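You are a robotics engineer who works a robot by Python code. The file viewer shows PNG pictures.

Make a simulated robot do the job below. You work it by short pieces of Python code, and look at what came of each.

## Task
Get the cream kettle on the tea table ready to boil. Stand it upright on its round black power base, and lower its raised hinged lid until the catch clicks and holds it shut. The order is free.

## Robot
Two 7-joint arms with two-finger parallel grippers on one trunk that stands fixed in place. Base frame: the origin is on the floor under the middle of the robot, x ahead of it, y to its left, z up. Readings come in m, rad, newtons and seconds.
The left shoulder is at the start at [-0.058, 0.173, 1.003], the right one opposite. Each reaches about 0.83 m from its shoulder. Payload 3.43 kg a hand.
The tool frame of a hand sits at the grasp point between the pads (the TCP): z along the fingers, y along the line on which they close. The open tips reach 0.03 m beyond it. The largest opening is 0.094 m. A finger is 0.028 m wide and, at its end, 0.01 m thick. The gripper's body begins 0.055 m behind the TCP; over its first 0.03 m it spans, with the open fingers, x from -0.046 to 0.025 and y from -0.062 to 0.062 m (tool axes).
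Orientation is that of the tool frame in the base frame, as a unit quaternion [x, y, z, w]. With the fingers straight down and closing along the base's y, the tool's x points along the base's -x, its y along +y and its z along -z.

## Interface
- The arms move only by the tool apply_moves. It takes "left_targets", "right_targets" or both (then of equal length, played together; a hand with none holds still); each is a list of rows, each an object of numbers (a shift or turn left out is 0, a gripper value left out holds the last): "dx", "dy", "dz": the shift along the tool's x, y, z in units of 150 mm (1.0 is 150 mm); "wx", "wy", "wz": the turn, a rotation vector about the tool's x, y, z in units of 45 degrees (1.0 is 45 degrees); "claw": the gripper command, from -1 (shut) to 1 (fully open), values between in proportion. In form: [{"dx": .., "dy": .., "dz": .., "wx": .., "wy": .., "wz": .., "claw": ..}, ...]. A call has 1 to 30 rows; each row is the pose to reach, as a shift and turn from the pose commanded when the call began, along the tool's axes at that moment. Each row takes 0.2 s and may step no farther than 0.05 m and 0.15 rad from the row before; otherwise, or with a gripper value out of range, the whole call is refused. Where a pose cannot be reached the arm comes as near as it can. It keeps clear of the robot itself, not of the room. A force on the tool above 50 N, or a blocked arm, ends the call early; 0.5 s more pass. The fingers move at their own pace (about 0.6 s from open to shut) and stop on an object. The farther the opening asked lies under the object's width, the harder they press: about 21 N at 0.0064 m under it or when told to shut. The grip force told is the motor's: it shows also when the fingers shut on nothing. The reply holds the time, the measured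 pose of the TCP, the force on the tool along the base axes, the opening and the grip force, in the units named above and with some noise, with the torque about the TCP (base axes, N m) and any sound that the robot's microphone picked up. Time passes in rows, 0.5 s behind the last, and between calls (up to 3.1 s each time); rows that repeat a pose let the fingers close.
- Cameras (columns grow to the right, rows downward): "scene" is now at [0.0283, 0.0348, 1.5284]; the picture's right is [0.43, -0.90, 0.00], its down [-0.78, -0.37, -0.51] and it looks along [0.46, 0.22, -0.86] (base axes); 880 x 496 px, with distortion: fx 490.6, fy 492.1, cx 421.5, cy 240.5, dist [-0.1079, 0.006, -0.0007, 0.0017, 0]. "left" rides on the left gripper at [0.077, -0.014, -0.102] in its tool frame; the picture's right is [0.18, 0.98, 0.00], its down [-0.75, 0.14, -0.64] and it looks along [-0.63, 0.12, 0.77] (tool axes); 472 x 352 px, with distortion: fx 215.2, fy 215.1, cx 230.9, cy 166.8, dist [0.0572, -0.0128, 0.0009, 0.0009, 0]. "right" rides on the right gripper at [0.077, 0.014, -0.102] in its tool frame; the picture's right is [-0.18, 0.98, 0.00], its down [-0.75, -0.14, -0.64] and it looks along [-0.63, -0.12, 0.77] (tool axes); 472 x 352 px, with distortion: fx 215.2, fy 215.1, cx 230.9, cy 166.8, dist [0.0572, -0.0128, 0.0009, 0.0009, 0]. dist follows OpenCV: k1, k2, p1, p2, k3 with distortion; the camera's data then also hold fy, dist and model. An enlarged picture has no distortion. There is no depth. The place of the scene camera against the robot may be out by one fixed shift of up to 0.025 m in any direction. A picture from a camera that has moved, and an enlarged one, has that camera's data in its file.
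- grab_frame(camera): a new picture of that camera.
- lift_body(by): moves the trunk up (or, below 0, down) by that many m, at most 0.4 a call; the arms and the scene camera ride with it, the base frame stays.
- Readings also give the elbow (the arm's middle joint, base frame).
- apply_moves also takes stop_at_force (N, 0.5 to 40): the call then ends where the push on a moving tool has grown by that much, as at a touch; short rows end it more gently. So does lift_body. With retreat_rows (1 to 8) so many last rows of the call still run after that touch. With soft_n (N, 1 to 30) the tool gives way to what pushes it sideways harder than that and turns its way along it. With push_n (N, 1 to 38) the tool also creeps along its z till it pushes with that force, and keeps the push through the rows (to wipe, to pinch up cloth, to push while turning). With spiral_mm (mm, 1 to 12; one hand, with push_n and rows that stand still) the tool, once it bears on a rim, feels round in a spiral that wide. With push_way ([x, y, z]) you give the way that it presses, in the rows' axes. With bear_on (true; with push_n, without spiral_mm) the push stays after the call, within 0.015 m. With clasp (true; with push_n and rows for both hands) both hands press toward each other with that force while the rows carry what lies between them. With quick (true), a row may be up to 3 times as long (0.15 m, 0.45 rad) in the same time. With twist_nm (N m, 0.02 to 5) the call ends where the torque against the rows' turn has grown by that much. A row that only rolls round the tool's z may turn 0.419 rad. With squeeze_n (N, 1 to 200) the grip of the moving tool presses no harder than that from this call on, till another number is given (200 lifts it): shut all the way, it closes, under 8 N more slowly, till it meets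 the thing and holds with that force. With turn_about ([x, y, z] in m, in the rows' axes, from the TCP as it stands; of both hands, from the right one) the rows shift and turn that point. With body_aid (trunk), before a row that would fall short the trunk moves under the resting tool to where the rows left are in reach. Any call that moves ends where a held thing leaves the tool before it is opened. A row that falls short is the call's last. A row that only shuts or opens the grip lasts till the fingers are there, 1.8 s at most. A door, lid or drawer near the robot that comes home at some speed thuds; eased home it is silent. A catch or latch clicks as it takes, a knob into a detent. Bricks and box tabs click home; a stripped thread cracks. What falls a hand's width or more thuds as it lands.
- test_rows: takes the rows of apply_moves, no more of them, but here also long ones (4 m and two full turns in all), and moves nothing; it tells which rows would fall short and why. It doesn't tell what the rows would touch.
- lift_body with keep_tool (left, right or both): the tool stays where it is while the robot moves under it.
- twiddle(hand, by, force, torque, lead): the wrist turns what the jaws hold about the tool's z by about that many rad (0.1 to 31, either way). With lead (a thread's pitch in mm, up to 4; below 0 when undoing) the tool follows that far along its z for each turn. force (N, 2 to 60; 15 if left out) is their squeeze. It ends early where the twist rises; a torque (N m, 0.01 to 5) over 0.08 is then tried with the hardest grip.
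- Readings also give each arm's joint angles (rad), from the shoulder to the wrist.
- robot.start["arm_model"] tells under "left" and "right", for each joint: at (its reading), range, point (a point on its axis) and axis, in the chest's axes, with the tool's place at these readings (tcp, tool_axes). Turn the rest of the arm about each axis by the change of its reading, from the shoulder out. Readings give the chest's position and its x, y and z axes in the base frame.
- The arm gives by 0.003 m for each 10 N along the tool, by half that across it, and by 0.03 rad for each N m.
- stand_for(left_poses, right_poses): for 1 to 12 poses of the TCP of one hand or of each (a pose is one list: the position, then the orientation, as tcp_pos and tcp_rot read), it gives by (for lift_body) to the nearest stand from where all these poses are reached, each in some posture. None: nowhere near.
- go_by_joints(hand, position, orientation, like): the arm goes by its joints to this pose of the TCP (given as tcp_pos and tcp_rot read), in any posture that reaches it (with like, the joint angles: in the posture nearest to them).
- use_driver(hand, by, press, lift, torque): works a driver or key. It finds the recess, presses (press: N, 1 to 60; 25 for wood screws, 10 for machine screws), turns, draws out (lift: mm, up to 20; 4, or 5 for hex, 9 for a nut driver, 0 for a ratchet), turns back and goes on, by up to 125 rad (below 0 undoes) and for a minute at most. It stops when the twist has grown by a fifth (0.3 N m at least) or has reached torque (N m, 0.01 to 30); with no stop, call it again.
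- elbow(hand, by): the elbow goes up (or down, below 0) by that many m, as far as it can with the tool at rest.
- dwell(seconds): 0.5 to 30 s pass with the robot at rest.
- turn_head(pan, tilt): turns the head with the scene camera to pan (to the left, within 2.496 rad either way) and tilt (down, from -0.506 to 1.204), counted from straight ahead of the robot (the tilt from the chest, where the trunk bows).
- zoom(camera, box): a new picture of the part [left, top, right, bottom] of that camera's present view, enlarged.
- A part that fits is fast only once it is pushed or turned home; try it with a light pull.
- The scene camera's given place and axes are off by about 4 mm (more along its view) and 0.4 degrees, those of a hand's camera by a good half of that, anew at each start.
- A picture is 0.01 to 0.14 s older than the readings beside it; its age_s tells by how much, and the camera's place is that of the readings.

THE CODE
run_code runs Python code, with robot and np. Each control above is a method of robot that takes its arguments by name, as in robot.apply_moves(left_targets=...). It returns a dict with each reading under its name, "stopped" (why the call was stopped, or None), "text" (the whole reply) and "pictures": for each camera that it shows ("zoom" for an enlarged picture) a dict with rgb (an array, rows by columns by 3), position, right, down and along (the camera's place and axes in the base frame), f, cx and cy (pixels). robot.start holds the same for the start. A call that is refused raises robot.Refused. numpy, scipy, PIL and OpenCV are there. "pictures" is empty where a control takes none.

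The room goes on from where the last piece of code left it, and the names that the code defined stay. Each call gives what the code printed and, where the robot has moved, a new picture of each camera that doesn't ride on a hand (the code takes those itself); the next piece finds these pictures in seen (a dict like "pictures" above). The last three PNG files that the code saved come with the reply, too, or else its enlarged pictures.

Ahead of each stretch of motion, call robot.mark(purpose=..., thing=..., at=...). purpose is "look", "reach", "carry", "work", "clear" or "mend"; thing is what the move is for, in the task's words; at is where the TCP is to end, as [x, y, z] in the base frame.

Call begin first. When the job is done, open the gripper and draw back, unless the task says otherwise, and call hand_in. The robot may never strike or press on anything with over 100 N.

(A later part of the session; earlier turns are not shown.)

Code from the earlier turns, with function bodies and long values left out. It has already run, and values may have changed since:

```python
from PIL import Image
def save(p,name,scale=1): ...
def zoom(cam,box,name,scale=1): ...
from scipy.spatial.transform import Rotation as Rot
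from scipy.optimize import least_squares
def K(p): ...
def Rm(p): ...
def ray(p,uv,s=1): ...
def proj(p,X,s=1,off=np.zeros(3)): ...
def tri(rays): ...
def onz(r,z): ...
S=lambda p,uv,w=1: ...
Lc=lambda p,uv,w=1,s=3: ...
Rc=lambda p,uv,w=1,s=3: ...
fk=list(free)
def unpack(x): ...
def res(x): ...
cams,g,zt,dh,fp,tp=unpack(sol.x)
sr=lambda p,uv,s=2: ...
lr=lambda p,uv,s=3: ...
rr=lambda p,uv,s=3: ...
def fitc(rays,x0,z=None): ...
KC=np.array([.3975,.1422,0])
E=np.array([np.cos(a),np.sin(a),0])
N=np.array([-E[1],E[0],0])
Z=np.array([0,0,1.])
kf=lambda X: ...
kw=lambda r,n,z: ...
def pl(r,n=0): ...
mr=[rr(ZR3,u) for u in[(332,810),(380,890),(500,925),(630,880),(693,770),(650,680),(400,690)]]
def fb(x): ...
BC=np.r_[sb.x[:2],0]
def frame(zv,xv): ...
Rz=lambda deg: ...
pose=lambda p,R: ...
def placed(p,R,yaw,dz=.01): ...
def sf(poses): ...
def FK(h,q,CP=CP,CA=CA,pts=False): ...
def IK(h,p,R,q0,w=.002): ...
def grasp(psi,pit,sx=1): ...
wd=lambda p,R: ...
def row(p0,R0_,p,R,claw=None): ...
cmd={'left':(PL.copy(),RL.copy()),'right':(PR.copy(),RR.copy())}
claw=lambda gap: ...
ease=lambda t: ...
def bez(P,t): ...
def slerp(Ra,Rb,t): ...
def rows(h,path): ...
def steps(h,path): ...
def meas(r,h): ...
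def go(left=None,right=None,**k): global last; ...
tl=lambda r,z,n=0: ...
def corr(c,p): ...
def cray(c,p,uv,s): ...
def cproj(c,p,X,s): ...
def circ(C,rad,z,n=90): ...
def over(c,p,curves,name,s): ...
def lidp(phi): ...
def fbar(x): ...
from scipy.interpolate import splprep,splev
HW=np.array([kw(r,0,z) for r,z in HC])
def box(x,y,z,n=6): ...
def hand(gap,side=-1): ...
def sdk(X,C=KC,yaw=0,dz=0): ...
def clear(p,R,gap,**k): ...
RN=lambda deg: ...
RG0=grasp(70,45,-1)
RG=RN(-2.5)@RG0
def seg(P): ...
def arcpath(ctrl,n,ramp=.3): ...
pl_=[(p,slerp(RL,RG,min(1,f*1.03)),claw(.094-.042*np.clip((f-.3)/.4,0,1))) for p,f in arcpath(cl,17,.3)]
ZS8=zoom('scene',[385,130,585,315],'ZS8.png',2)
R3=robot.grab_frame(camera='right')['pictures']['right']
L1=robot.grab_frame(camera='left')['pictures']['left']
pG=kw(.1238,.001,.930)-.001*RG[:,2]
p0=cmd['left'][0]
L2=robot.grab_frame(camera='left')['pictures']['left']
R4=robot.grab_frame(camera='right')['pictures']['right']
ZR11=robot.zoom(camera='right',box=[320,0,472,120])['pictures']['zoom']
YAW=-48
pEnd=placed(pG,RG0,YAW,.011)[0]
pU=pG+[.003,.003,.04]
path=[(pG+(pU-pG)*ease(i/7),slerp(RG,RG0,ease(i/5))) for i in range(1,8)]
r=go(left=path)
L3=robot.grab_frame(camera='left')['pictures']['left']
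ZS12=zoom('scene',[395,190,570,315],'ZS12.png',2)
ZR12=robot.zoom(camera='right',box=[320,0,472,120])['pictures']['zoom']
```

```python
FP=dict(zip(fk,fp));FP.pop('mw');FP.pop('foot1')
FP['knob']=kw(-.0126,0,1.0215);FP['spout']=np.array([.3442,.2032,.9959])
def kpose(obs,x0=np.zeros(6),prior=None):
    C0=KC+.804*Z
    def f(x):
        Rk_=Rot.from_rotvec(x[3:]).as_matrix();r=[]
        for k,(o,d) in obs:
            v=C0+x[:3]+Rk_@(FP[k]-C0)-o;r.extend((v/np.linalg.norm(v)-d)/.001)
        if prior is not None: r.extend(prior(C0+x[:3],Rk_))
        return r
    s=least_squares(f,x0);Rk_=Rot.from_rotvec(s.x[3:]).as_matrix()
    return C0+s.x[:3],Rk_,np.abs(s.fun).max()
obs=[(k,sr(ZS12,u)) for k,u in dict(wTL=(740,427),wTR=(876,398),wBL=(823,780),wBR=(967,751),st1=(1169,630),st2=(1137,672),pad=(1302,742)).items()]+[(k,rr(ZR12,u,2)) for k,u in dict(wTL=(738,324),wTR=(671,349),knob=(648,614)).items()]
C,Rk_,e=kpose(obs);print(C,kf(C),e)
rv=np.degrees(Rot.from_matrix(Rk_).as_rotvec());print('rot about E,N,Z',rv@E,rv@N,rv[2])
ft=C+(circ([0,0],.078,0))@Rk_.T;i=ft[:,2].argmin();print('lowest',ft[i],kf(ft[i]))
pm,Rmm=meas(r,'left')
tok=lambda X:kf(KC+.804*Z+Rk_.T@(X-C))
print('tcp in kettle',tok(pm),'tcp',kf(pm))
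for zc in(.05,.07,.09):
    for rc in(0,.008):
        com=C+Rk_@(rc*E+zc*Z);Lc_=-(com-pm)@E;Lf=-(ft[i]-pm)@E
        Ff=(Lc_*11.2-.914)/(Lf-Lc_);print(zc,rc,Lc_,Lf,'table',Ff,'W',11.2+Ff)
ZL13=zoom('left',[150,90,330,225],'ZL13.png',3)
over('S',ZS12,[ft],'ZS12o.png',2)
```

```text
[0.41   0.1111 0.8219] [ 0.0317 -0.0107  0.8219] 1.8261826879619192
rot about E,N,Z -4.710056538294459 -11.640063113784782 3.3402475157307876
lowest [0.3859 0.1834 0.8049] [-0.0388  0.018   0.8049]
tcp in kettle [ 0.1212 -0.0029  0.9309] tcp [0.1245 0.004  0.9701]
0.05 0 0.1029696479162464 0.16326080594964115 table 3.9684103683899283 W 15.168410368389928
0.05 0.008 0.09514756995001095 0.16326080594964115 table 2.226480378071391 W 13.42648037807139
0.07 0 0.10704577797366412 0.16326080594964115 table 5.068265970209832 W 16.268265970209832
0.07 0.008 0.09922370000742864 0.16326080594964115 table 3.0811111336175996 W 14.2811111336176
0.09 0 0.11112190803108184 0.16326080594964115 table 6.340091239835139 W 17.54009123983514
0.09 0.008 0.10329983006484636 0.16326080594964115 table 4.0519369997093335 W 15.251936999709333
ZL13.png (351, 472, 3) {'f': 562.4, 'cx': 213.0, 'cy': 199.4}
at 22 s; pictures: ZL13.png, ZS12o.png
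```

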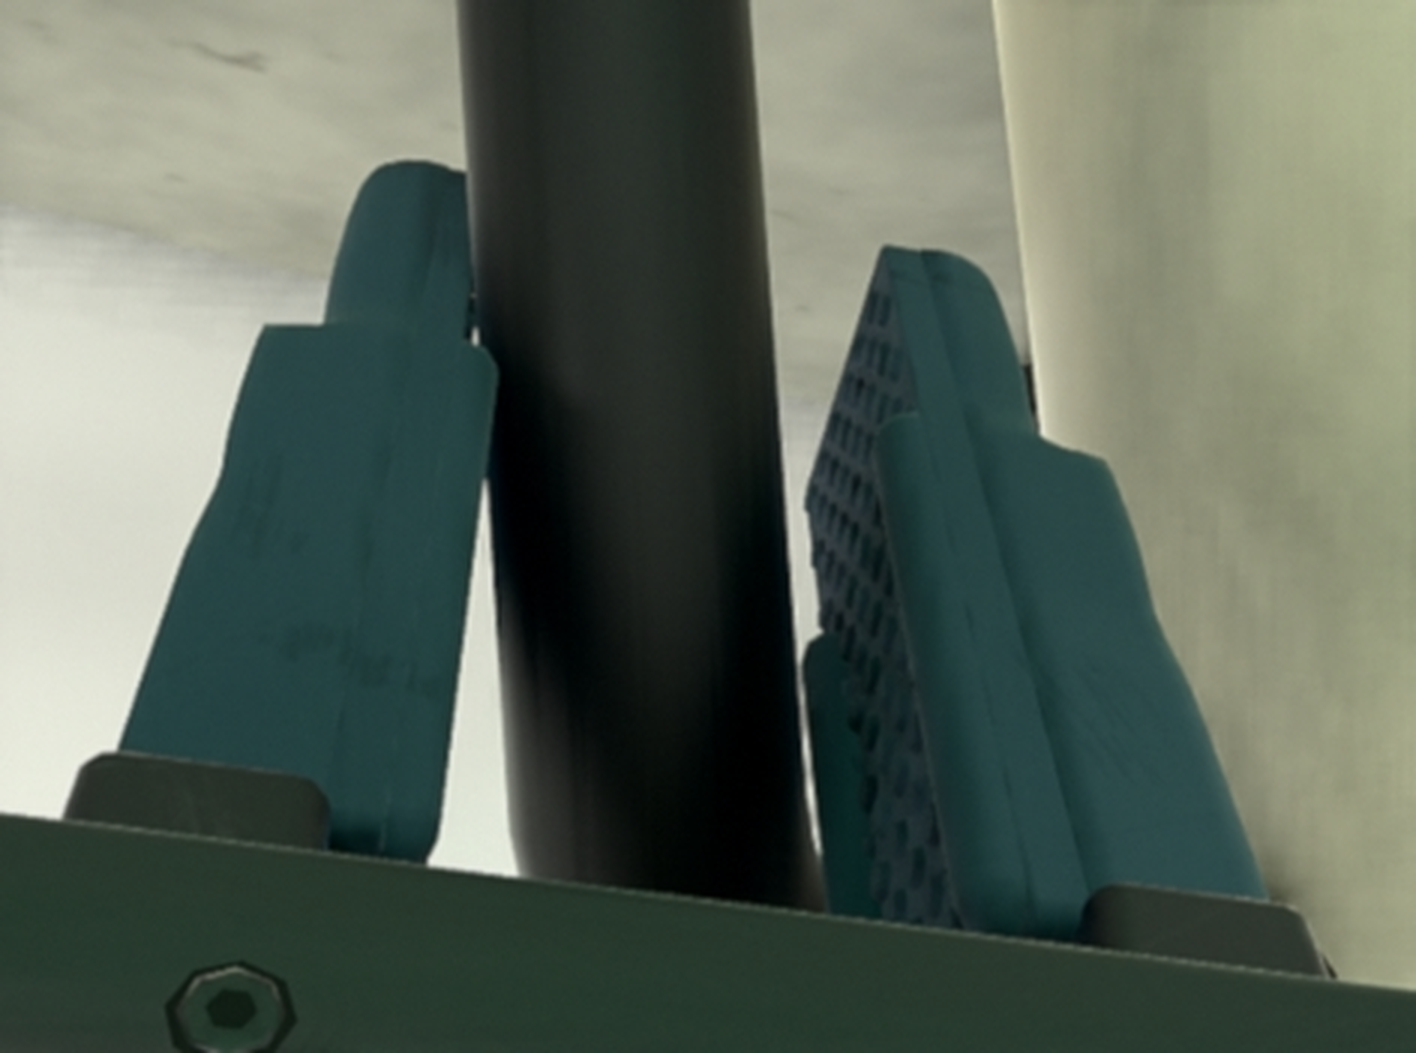

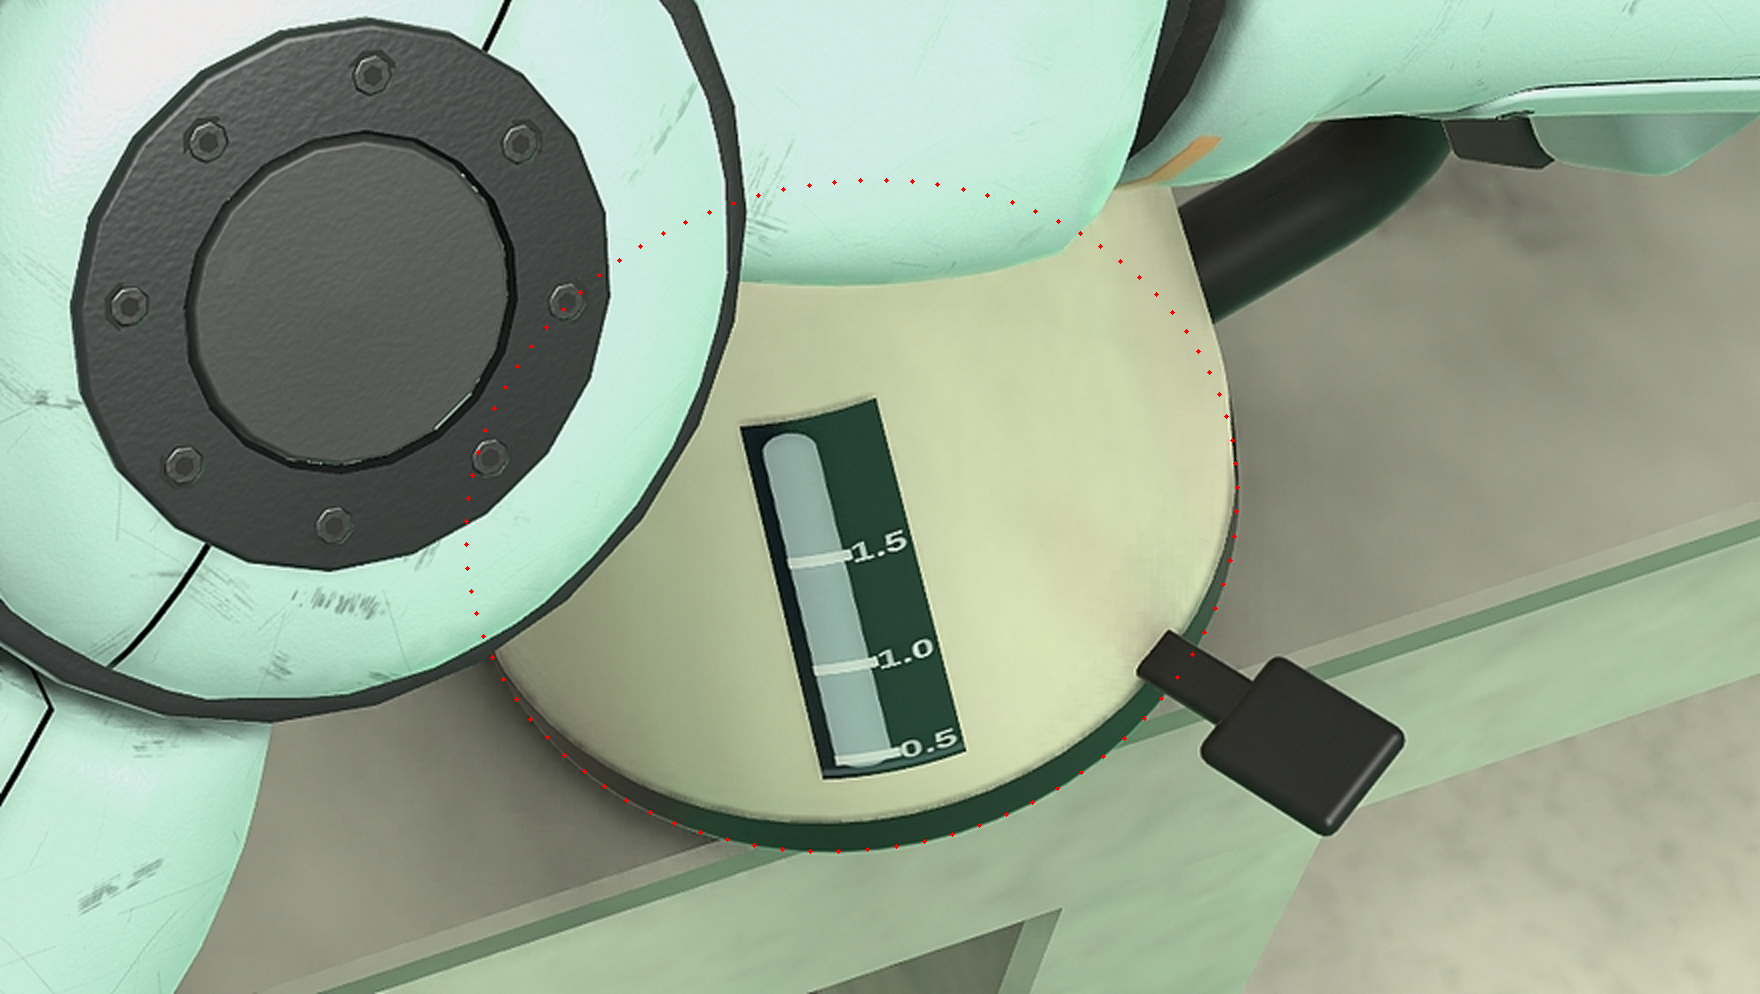

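```python
def relang(Rh,Rk_):
    M=Rk_.T@Rh;z=M[:,2];psi=np.degrees(np.arctan2(z@N,-z@E));p=np.degrees(np.arcsin(-z[2]))
    G=grasp(psi,p,-1);rho=np.degrees(Rot.from_matrix(G.T@M).as_rotvec()[2]);return np.array([psi,p,rho])
def cross(psi,p,rho): return grasp(psi,p,-1)@Rz(rho)
print('now rel',relang(Rmm,Rk_),'world',relang(Rmm,np.eye(3)))
print('inner outline',[pl(lr(L1,u)) for u in[(716,500),(722,540),(745,562),(800,567),(743,240),(762,215)]])
mr2=mr+[sr(ZS8,u) for u in[(1220,33),(1103,130),(1385,165),(1270,252),(1320,62),(1130,65)]];print('mug',fitc(mr2,[.6,.06,.044,.885])[0])
hc=np.array([(0.06,0.974),(0.085,0.979),(0.105,0.978),(0.118,0.969),(0.1222,0.948),(.124,.91),(0.1257,0.872),(0.121,0.854),(0.10,0.844),(0.078,0.839)])
tck,_=splprep(hc.T,s=0,k=2);HC=np.array(splev(np.linspace(0,1,120),tck)).T;HW=np.array([kw(r_,0,z_) for r_,z_ in HC])
C0=KC+.804*Z
def clear2(p,R,gap,C,Rk_): return {n:np.round(np.array(sdk(C0+(p+P@R.T-C)@Rk_))*1000) for n,P in hand(gap).items()}
RT=Rz(3)@cross(90,25,38)
print(np.degrees(Rot.from_matrix(RT@RG0.T).as_rotvec())@np.array([E,N,Z]).T)
for t in(0,.25,.5,.75,1):
    Rh=slerp(RG0,RT,t);a=relang(Rh,Rk_);rho=np.radians(a[2]);g_=(.0226+.022*np.sin(rho))/np.cos(rho)
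    d_=(.022*np.cos(rho)+g_*np.sin(rho))/np.cos(np.radians(a[1]))
    print(t,a,'gap',round(g_+.004,3),'d',round(d_,3),'cap',round(21/np.cos(rho)*d_,2),clear2(pm,Rh,g_+.004,C,Rk_))
print(robot.test_rows(left_targets=rows('left',[(pU,slerp(RG0,RT,t)) for t in(.5,1)]+[(KC+(BC-KC)*t+Rz(-15*t)@(pG-KC)+.05*Z,Rz(-18*t)@RT) for t in(.25,.5,.75,1)]))['text'])
```

```text
now rel [65.9816 36.4727 11.2284] world [70.4988 45.1997 -0.7487]
inner outline [array([ 0.1108, -0.    ,  0.9532]), array([0.1065, 0.    , 0.9646]), array([0.0972, 0.    , 0.9699]), array([0.0764, 0.    , 0.9681]), array([ 0.1167, -0.    ,  0.8721]), array([0.1116, 0.    , 0.8618])]
mug [0.5884 0.0608 0.0426 0.8969]
[ 12.8026  34.9497 -38.3073]
0 [65.6051 36.2046 11.8469] gap 0.032 d 0.034 cap 0.72 {'fing': array([17., -3.]), 'body': array([41., 22.]), 'cam': array([104.,  91.])}
0.25 [69.6583 30.9643 21.4169] gap 0.037 d 0.038 cap 0.85 {'fing': array([13., -4.]), 'body': array([43., 26.]), 'cam': array([82., 92.])}
0.5 [74.4429 26.356  30.9344] gap 0.044 d 0.044 cap 1.07 {'fing': array([12., -4.]), 'body': array([38., 28.]), 'cam': array([64., 92.])}
0.75 [79.8299 22.5083 40.5188] gap 0.053 d 0.052 cap 1.44 {'fing': array([11., -5.]), 'body': array([32., 30.]), 'cam': array([49., 92.])}
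1 [85.7004 19.537  50.2257] gap 0.066 d 0.065 cap 2.14 {'fing': array([13., -8.]), 'body': array([27., 31.]), 'cam': array([33., 92.])}
every row is in reach
at 22 s; pictures: scene
```

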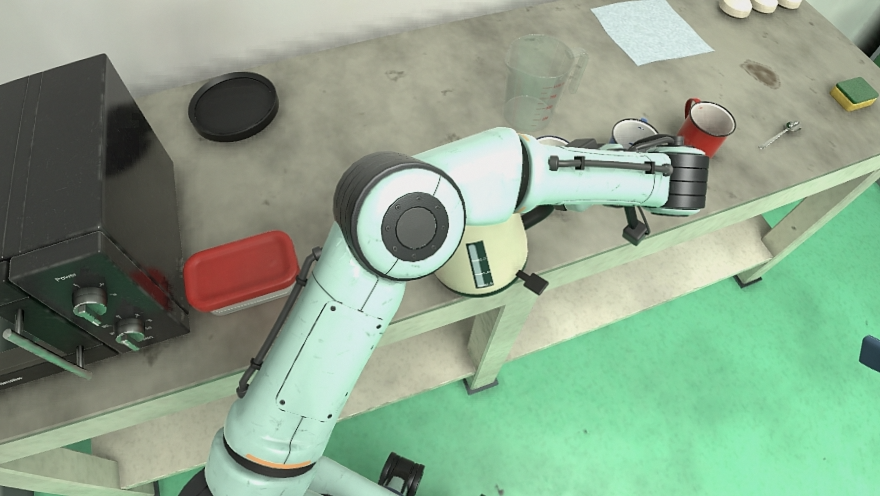

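```python
robot.mark(purpose='mend',thing='cream kettle',at=pU.tolist())
path=[(pU,slerp(RG0,RT,.65*ease(i/11))) for i in range(1,12)]
r=go(left=path)
def look(tag,sbox=[395,170,590,315],rbox=[320,0,472,130]):
    global Lx,ZSx,ZRx
    Lx=robot.grab_frame(camera='left')['pictures']['left'];save(Lx,f'L{tag}.png',3)
    ZSx=zoom('scene',sbox,f'ZS{tag}.png',2)
    ZRx=zoom('right',rbox,f'ZR{tag}.png',3)
look('14')
```

```text
clock: 25.0
left_tcp_pos: [0.4828, 0.0502, 0.971]
left_tcp_rot: [-0.195, 0.848, 0.304, 0.388]
left_ft_force: [0.6, 0.7, -10.3]
left_wrist_torque: [-0.83, -0.48, 0.06]
left_finger_gap: 0.0427
left_finger_force: 21.3
left_joint angles: [-0.4, 0.817, 0.328, 1.482, -1.641, 1.58, 1.71]
left_elbow: [0.2029, 0.1361, 1.1892]
right_tcp_pos: [0.3398, -0.3601, 1.1098]
right_tcp_rot: [-0.316, 0.857, 0.141, 0.381]
right_ft_force: [0.1, -0.3, 0.5]
right_wrist_torque: [0.0, -0.02, -0.01]
right_finger_gap: 0.0939
right_finger_force: 0.0
right_joint angles: [-0.927, -0.412, -1.093, 1.669, 0.072, 1.009, -1.162]
right_elbow: [-0.065, -0.3844, 1.2533]
left joints allow a turn about the tool's z of: [4.712, -1.222]
trunk travel left (down, up): [-0.28, 0.056]
chest position: [-0.0874, -0.0007, 1.0067]
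chest axes: [[0.9896, 0.0, -0.1436], [0.0, 1.0, -0.0001], [0.1436, 0.0001, 0.9896]]
head pan, tilt: [0.449, 1.04]
ZS14.png (497, 880, 3) {'f': 1663.8, 'cx': 195.2, 'cy': 241.4}
ZR14.png (351, 472, 3) {'f': 598.4, 'cx': -202.4, 'cy': 448.9}
at 25 s; pictures: scene, L14.png, ZS14.png, ZR14.png
```

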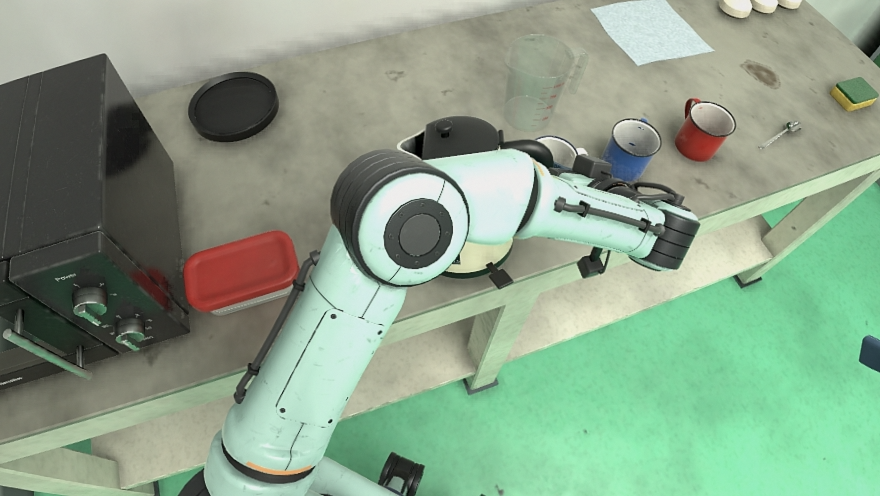

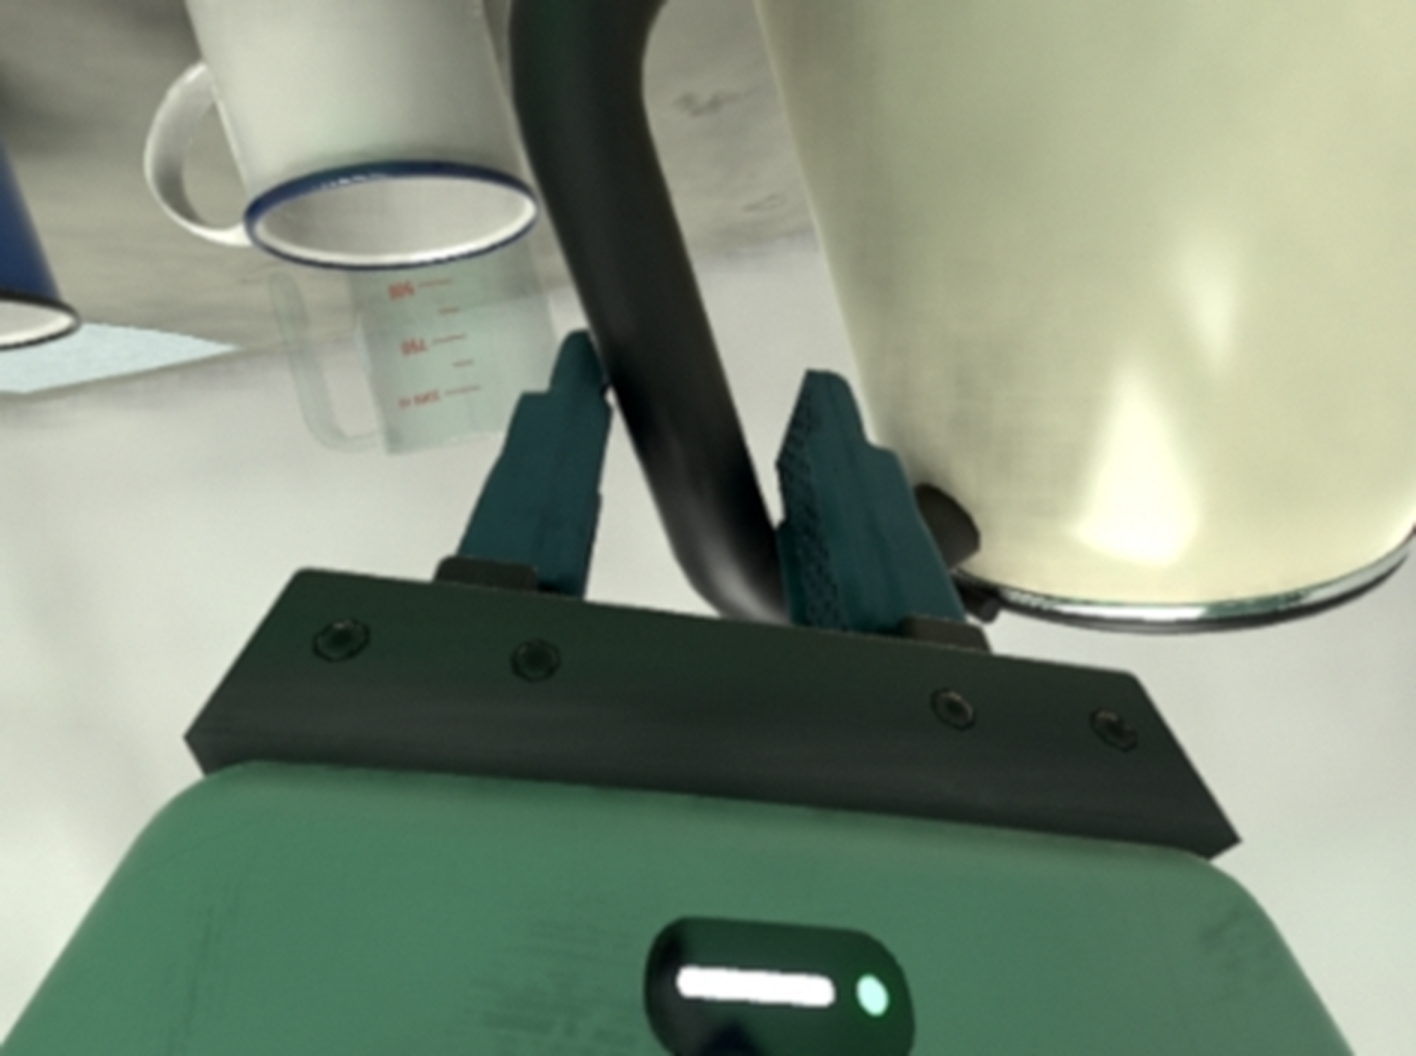

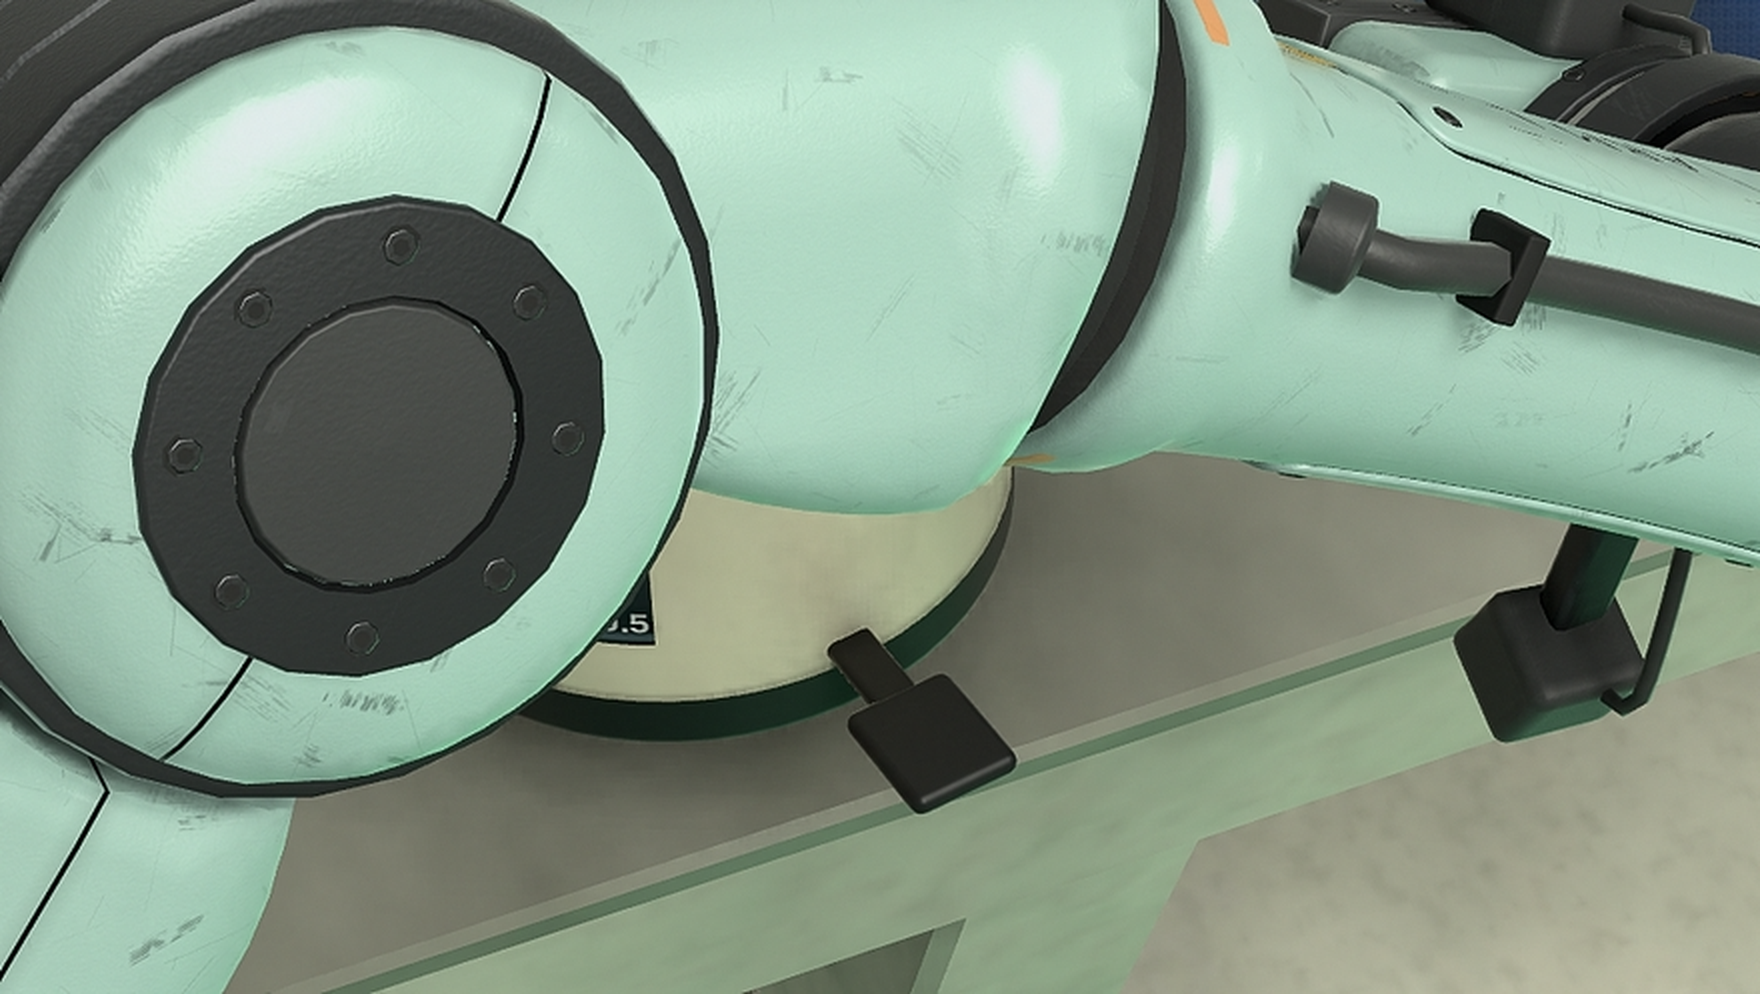

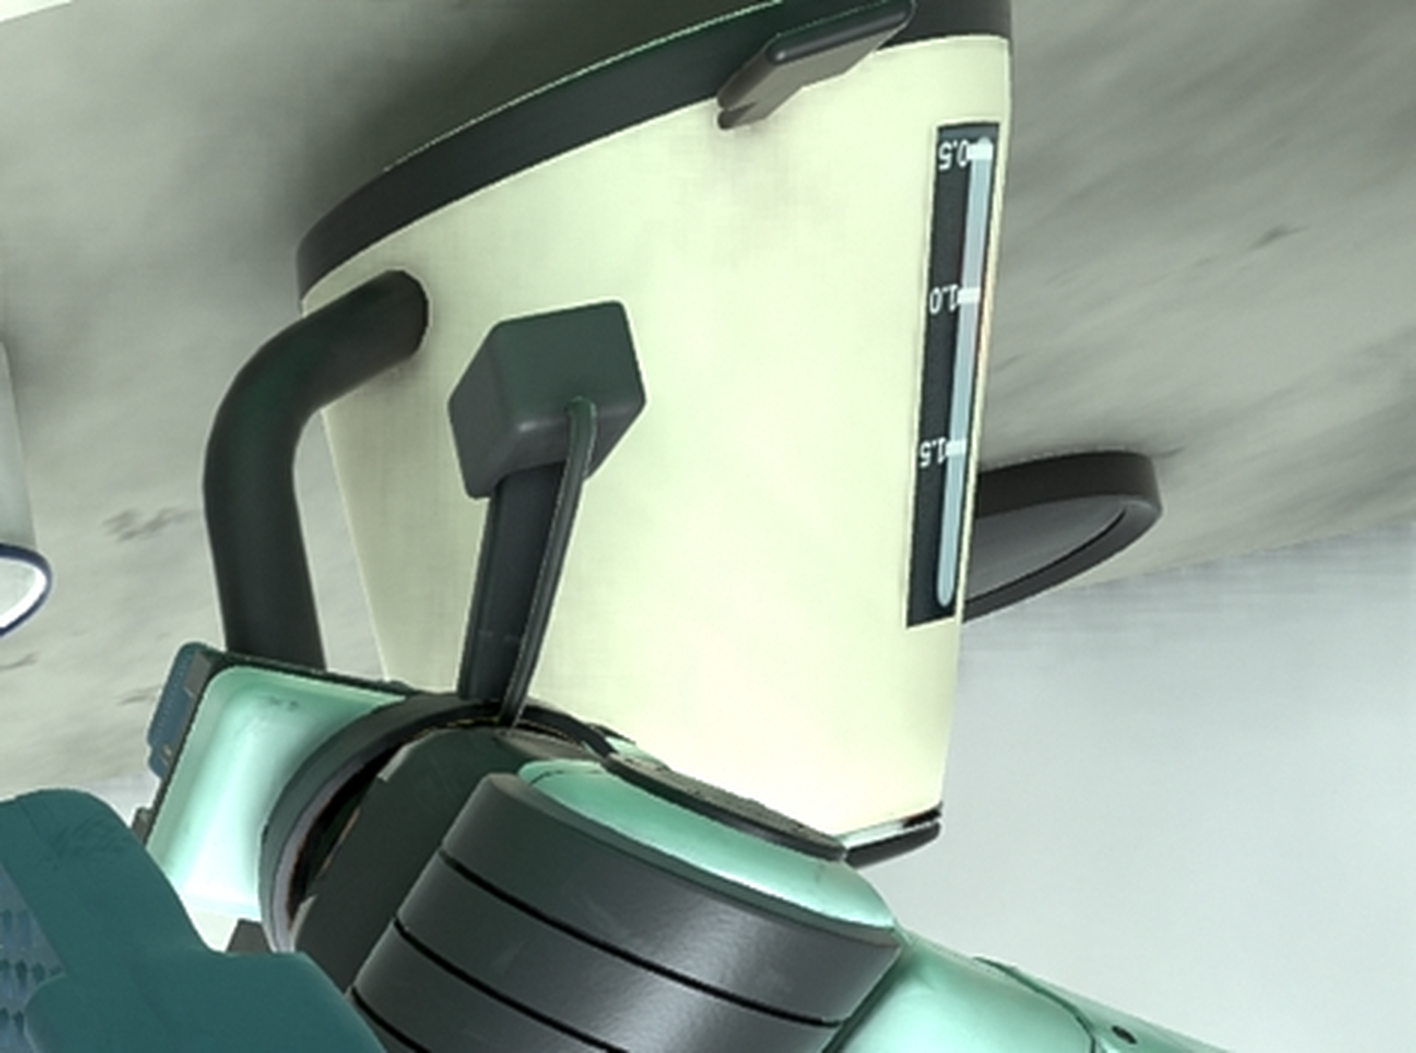

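```python
ZSb=zoom('scene',[385,95,600,200],'ZSb.png',2)
def report(obs,r,x0=np.zeros(6),prior=None):
    global C,Rk_,pm,Rmm
    C,Rk_,e=kpose(obs,x0,prior);pm,Rmm=meas(r,'left')
    ez=Rk_@E;yaw=np.degrees(np.arctan2(ez[1],ez[0]))+49.3;Ek=Rz(yaw)@E;Nk=Rz(yaw)@N;up=Rk_[:,2]
    print('foot centre',C,'res',round(e,1),'yaw',round(yaw,1),'lean E,N',np.degrees(np.arcsin([up@Ek,up@Nk])))
    ft=C+(circ([0,0],.078,0))@Rk_.T;i=ft[:,2].argmin();print('lowest',ft[i])
    print('tcp in kettle',kf(C0+Rk_.T@(pm-C)),'rel',relang(Rmm,Rk_))
    Fz=-r['left_ft_force'][2];T=np.array(r['left_wrist_torque']);lev=np.array([T[1],-T[0],0])/Fz
    print('load line',lev@Ek,lev@Nk,'com(z=.07)',(C+.07*up-pm)@Ek,(C+.07*up-pm)@Nk,'low',(ft[i]-pm)@Ek,(ft[i]-pm)@Nk)
    hw=(C+(HW-C0)@Rk_.T-pm)@Rmm
    for sx,sy in((-1,1),(1,-1)):
        dd=np.hypot(hw[:,0]-sx*.0115,hw[:,1]-sy*(r['left_finger_gap']/2+.001));j=dd.argmin();print(' rib',sx,'z_tool',hw[j,2].round(4),'dist',dd[j].round(4),'handle pt',HC[j])
Sx=seen['scene']
obs=[(k,sr(ZSx,u)) for k,u in dict(wBR=(656,645),st1=(868,629),st2=(828,646),pad=(931,738)).items()]+[(k,rr(ZRx,u)) for k,u in dict(wTR=(906,628),wBR=(937,126),wBL=(999,121),wTL=(955,617)).items()]+[('knob',sr(Sx,(444.5,127),1))]
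report(obs,r)
over('L',Lx,[C+(HW-C0)@Rk_.T,C+(circ(KC,.0595,.996)-C0)@Rk_.T],'Lo.png',3)
```

```text
ZSb.png (497, 880, 3) {'f': 1967.2, 'cx': 148.2, 'cy': 627.1}
foot centre [0.4195 0.1403 0.8252] res 2.3 yaw -17.6 lean E,N [-7.6323 13.1265]
lowest [0.4634 0.2015 0.8046]
tcp in kettle [ 0.1266 -0.0073  0.9356] rel [60.9409 15.6976 25.7924]
load line -0.09241271074320172 -0.011188167220770833 com(z=.07) -0.11701819700748617 -0.00687200761921981 low -0.1467469527993568 0.04157357986386941
 rib -1 z_tool 0.0034 dist 0.0145 handle pt [0.1218 0.954 ]
 rib 1 z_tool 0.0137 dist 0.014 handle pt [0.1238 0.9126]
at 25 s; pictures: ZSb.png, Lo.png
```

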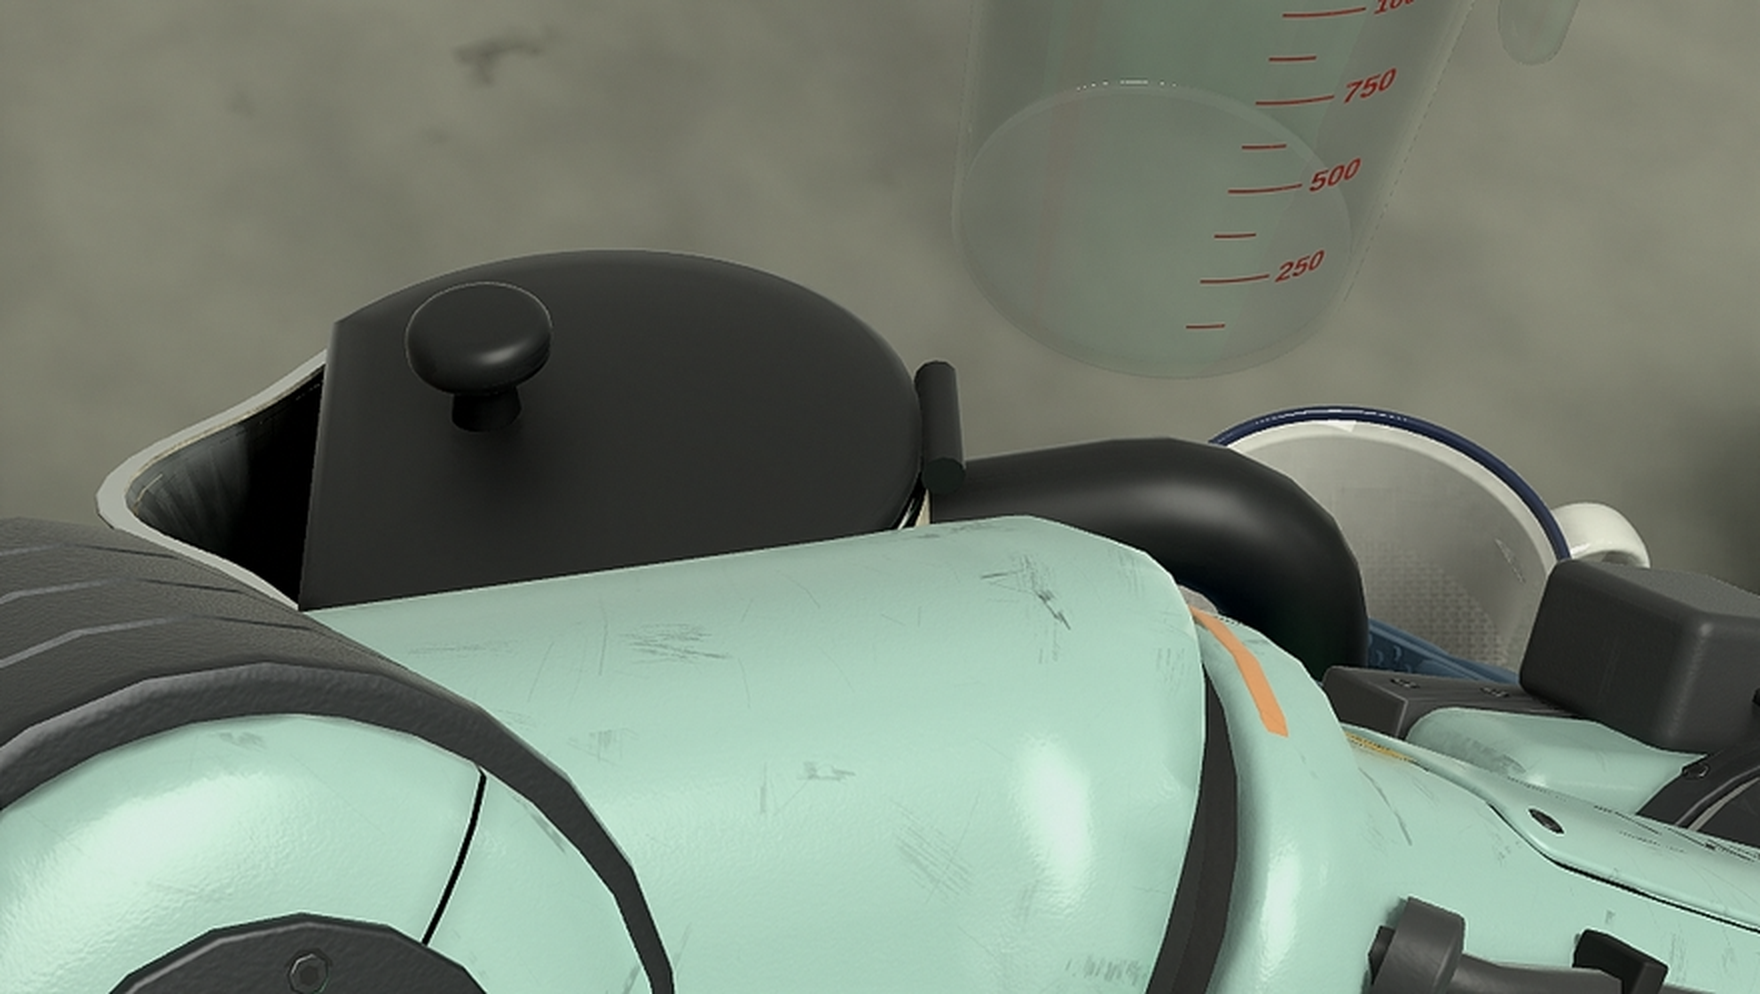

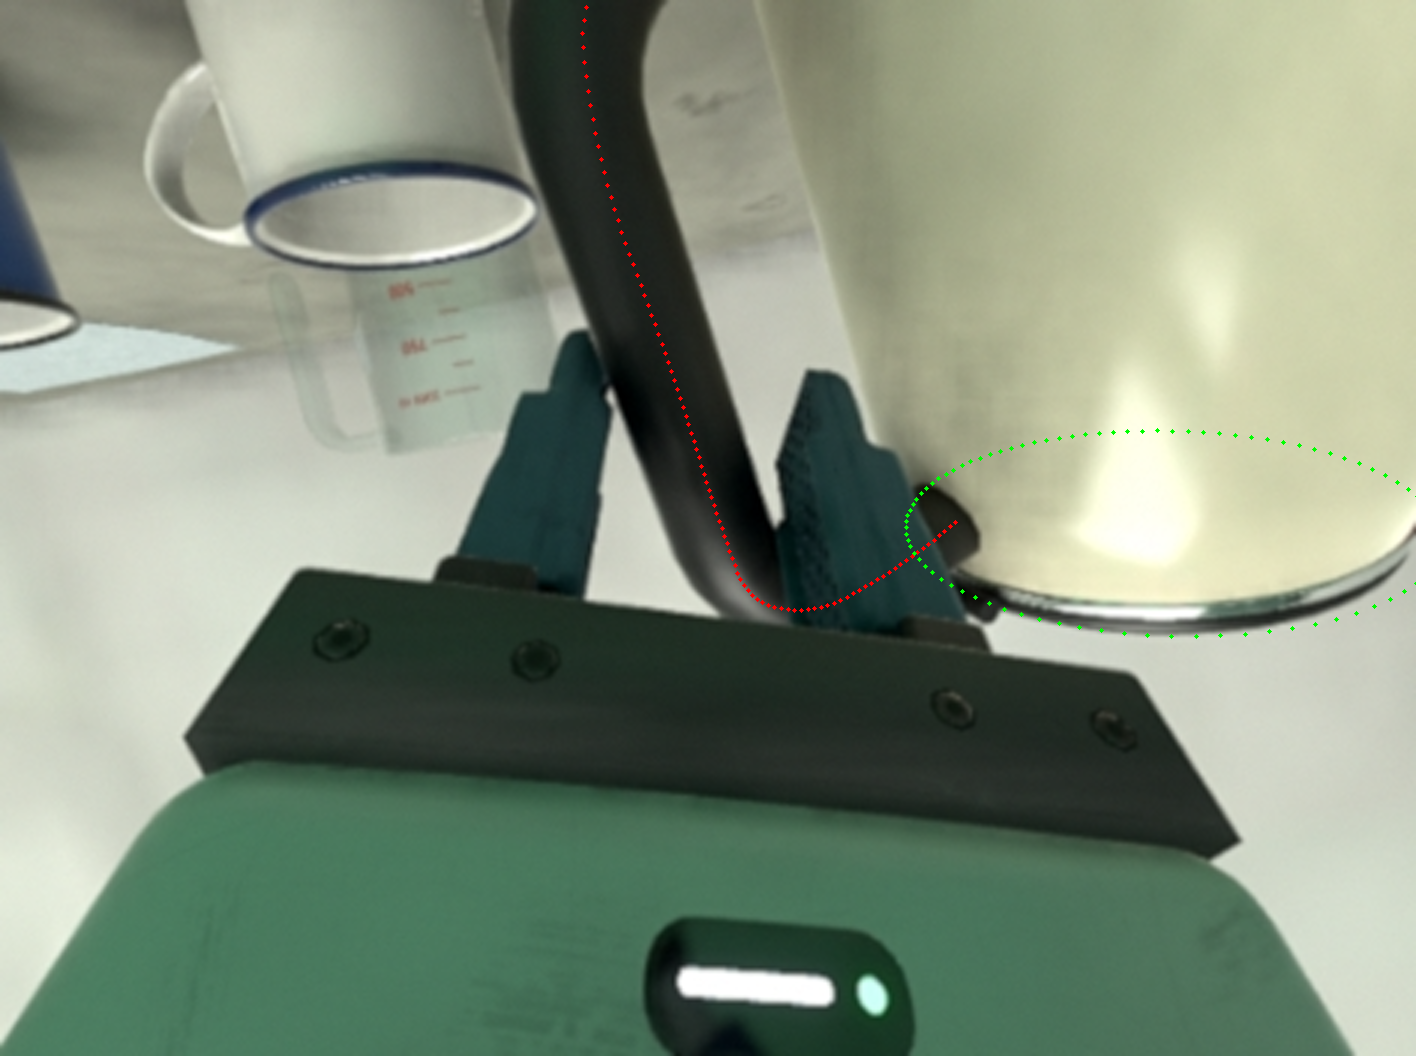

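```python
obs[-1]=('knob',sr(ZSb,(479,338)));obs.append(('spout',sr(ZSb,(97,500))))
report(obs,r)
ft=C+(circ([0,0],.078,0,720))@Rk_.T;Q=ft[ft[:,2].argmin()]
up=Rk_[:,2];ax=np.cross(up,Z);ang=np.arcsin(np.linalg.norm(ax));ax/=np.linalg.norm(ax)
pc,Rc0=cmd['left'];path=[]
for i in range(1,10):
    t=ease(i/9);Rt=Rot.from_rotvec(ax*ang*t).as_matrix()
    path.append((Q+Rt@(pm-Q)+(pc-pm)*(1-t),Rt@slerp(Rc0,Rmm,t)))
print(path[-1][0],Q+Rt@(C-Q),steps('left',path))
t=robot.test_rows(left_targets=rows('left',path))['text'];print(t);assert 'every' in t
robot.mark(purpose='mend',thing='cream kettle',at=path[-1][0].tolist())
r=go(left=path)
look('15',[385,130,600,315])
```

```text
foot centre [0.419  0.1407 0.8249] res 2.3 yaw -17.0 lean E,N [-7.49   13.3238]
lowest [0.4623 0.2022 0.8043]
tcp in kettle [ 0.127  -0.0085  0.9358] rel [61.5021 15.5952 25.7141]
load line -0.09251166363306933 -0.010338098689238738 com(z=.07) -0.1175608490727429 -0.005957989791434229 low -0.14748228773063654 0.04220092777419948
 rib -1 z_tool 0.0047 dist 0.0146 handle pt [0.1218 0.954 ]
 rib 1 z_tool 0.0149 dist 0.0139 handle pt [0.1238 0.9126]
[0.4587 0.018  0.9361] [0.4174 0.1384 0.8043] (np.float64(0.009284402295933436), 0.046386249854457925)
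every row is in reach
clock: 27.3
left_tcp_pos: [0.4587, 0.0163, 0.936]
left_tcp_rot: [-0.174, 0.773, 0.381, 0.476]
left_ft_force: [-1.7, -1.3, -3.2]
left_wrist_torque: [-0.45, -0.69, 0.08]
left_finger_gap: 0.0422
left_finger_force: 20.9
left_joint angles: [-0.529, 0.997, 0.208, 1.508, -1.78, 1.761, 1.911]
left_elbow: [0.212, 0.0784, 1.1558]
right_tcp_pos: [0.3393, -0.3603, 1.1098]
right_tcp_rot: [-0.316, 0.857, 0.141, 0.381]
right_ft_force: [-0.3, 0.5, -1.0]
right_wrist_torque: [0.01, -0.03, 0.0]
right_finger_gap: 0.0939
right_finger_force: 0.1
right_joint angles: [-0.927, -0.412, -1.094, 1.669, 0.072, 1.007, -1.164]
right_elbow: [-0.065, -0.3844, 1.2533]
left joints allow a turn about the tool's z of: [4.887, -1.047]
trunk travel left (down, up): [-0.28, 0.056]
chest position: [-0.0878, -0.0009, 1.0067]
chest axes: [[0.9897, 0.0, -0.1432], [0.0, 1.0, 0.0001], [0.1432, -0.0001, 0.9897]]
head pan, tilt: [0.449, 1.04]
ZS15.png (497, 880, 3) {'f': 1300.2, 'cx': 247.9, 'cy': 297.1}
ZR15.png (351, 472, 3) {'f': 598.4, 'cx': -202.4, 'cy': 448.9}
at 27 s; pictures: scene, L15.png, ZS15.png, ZR15.png
```

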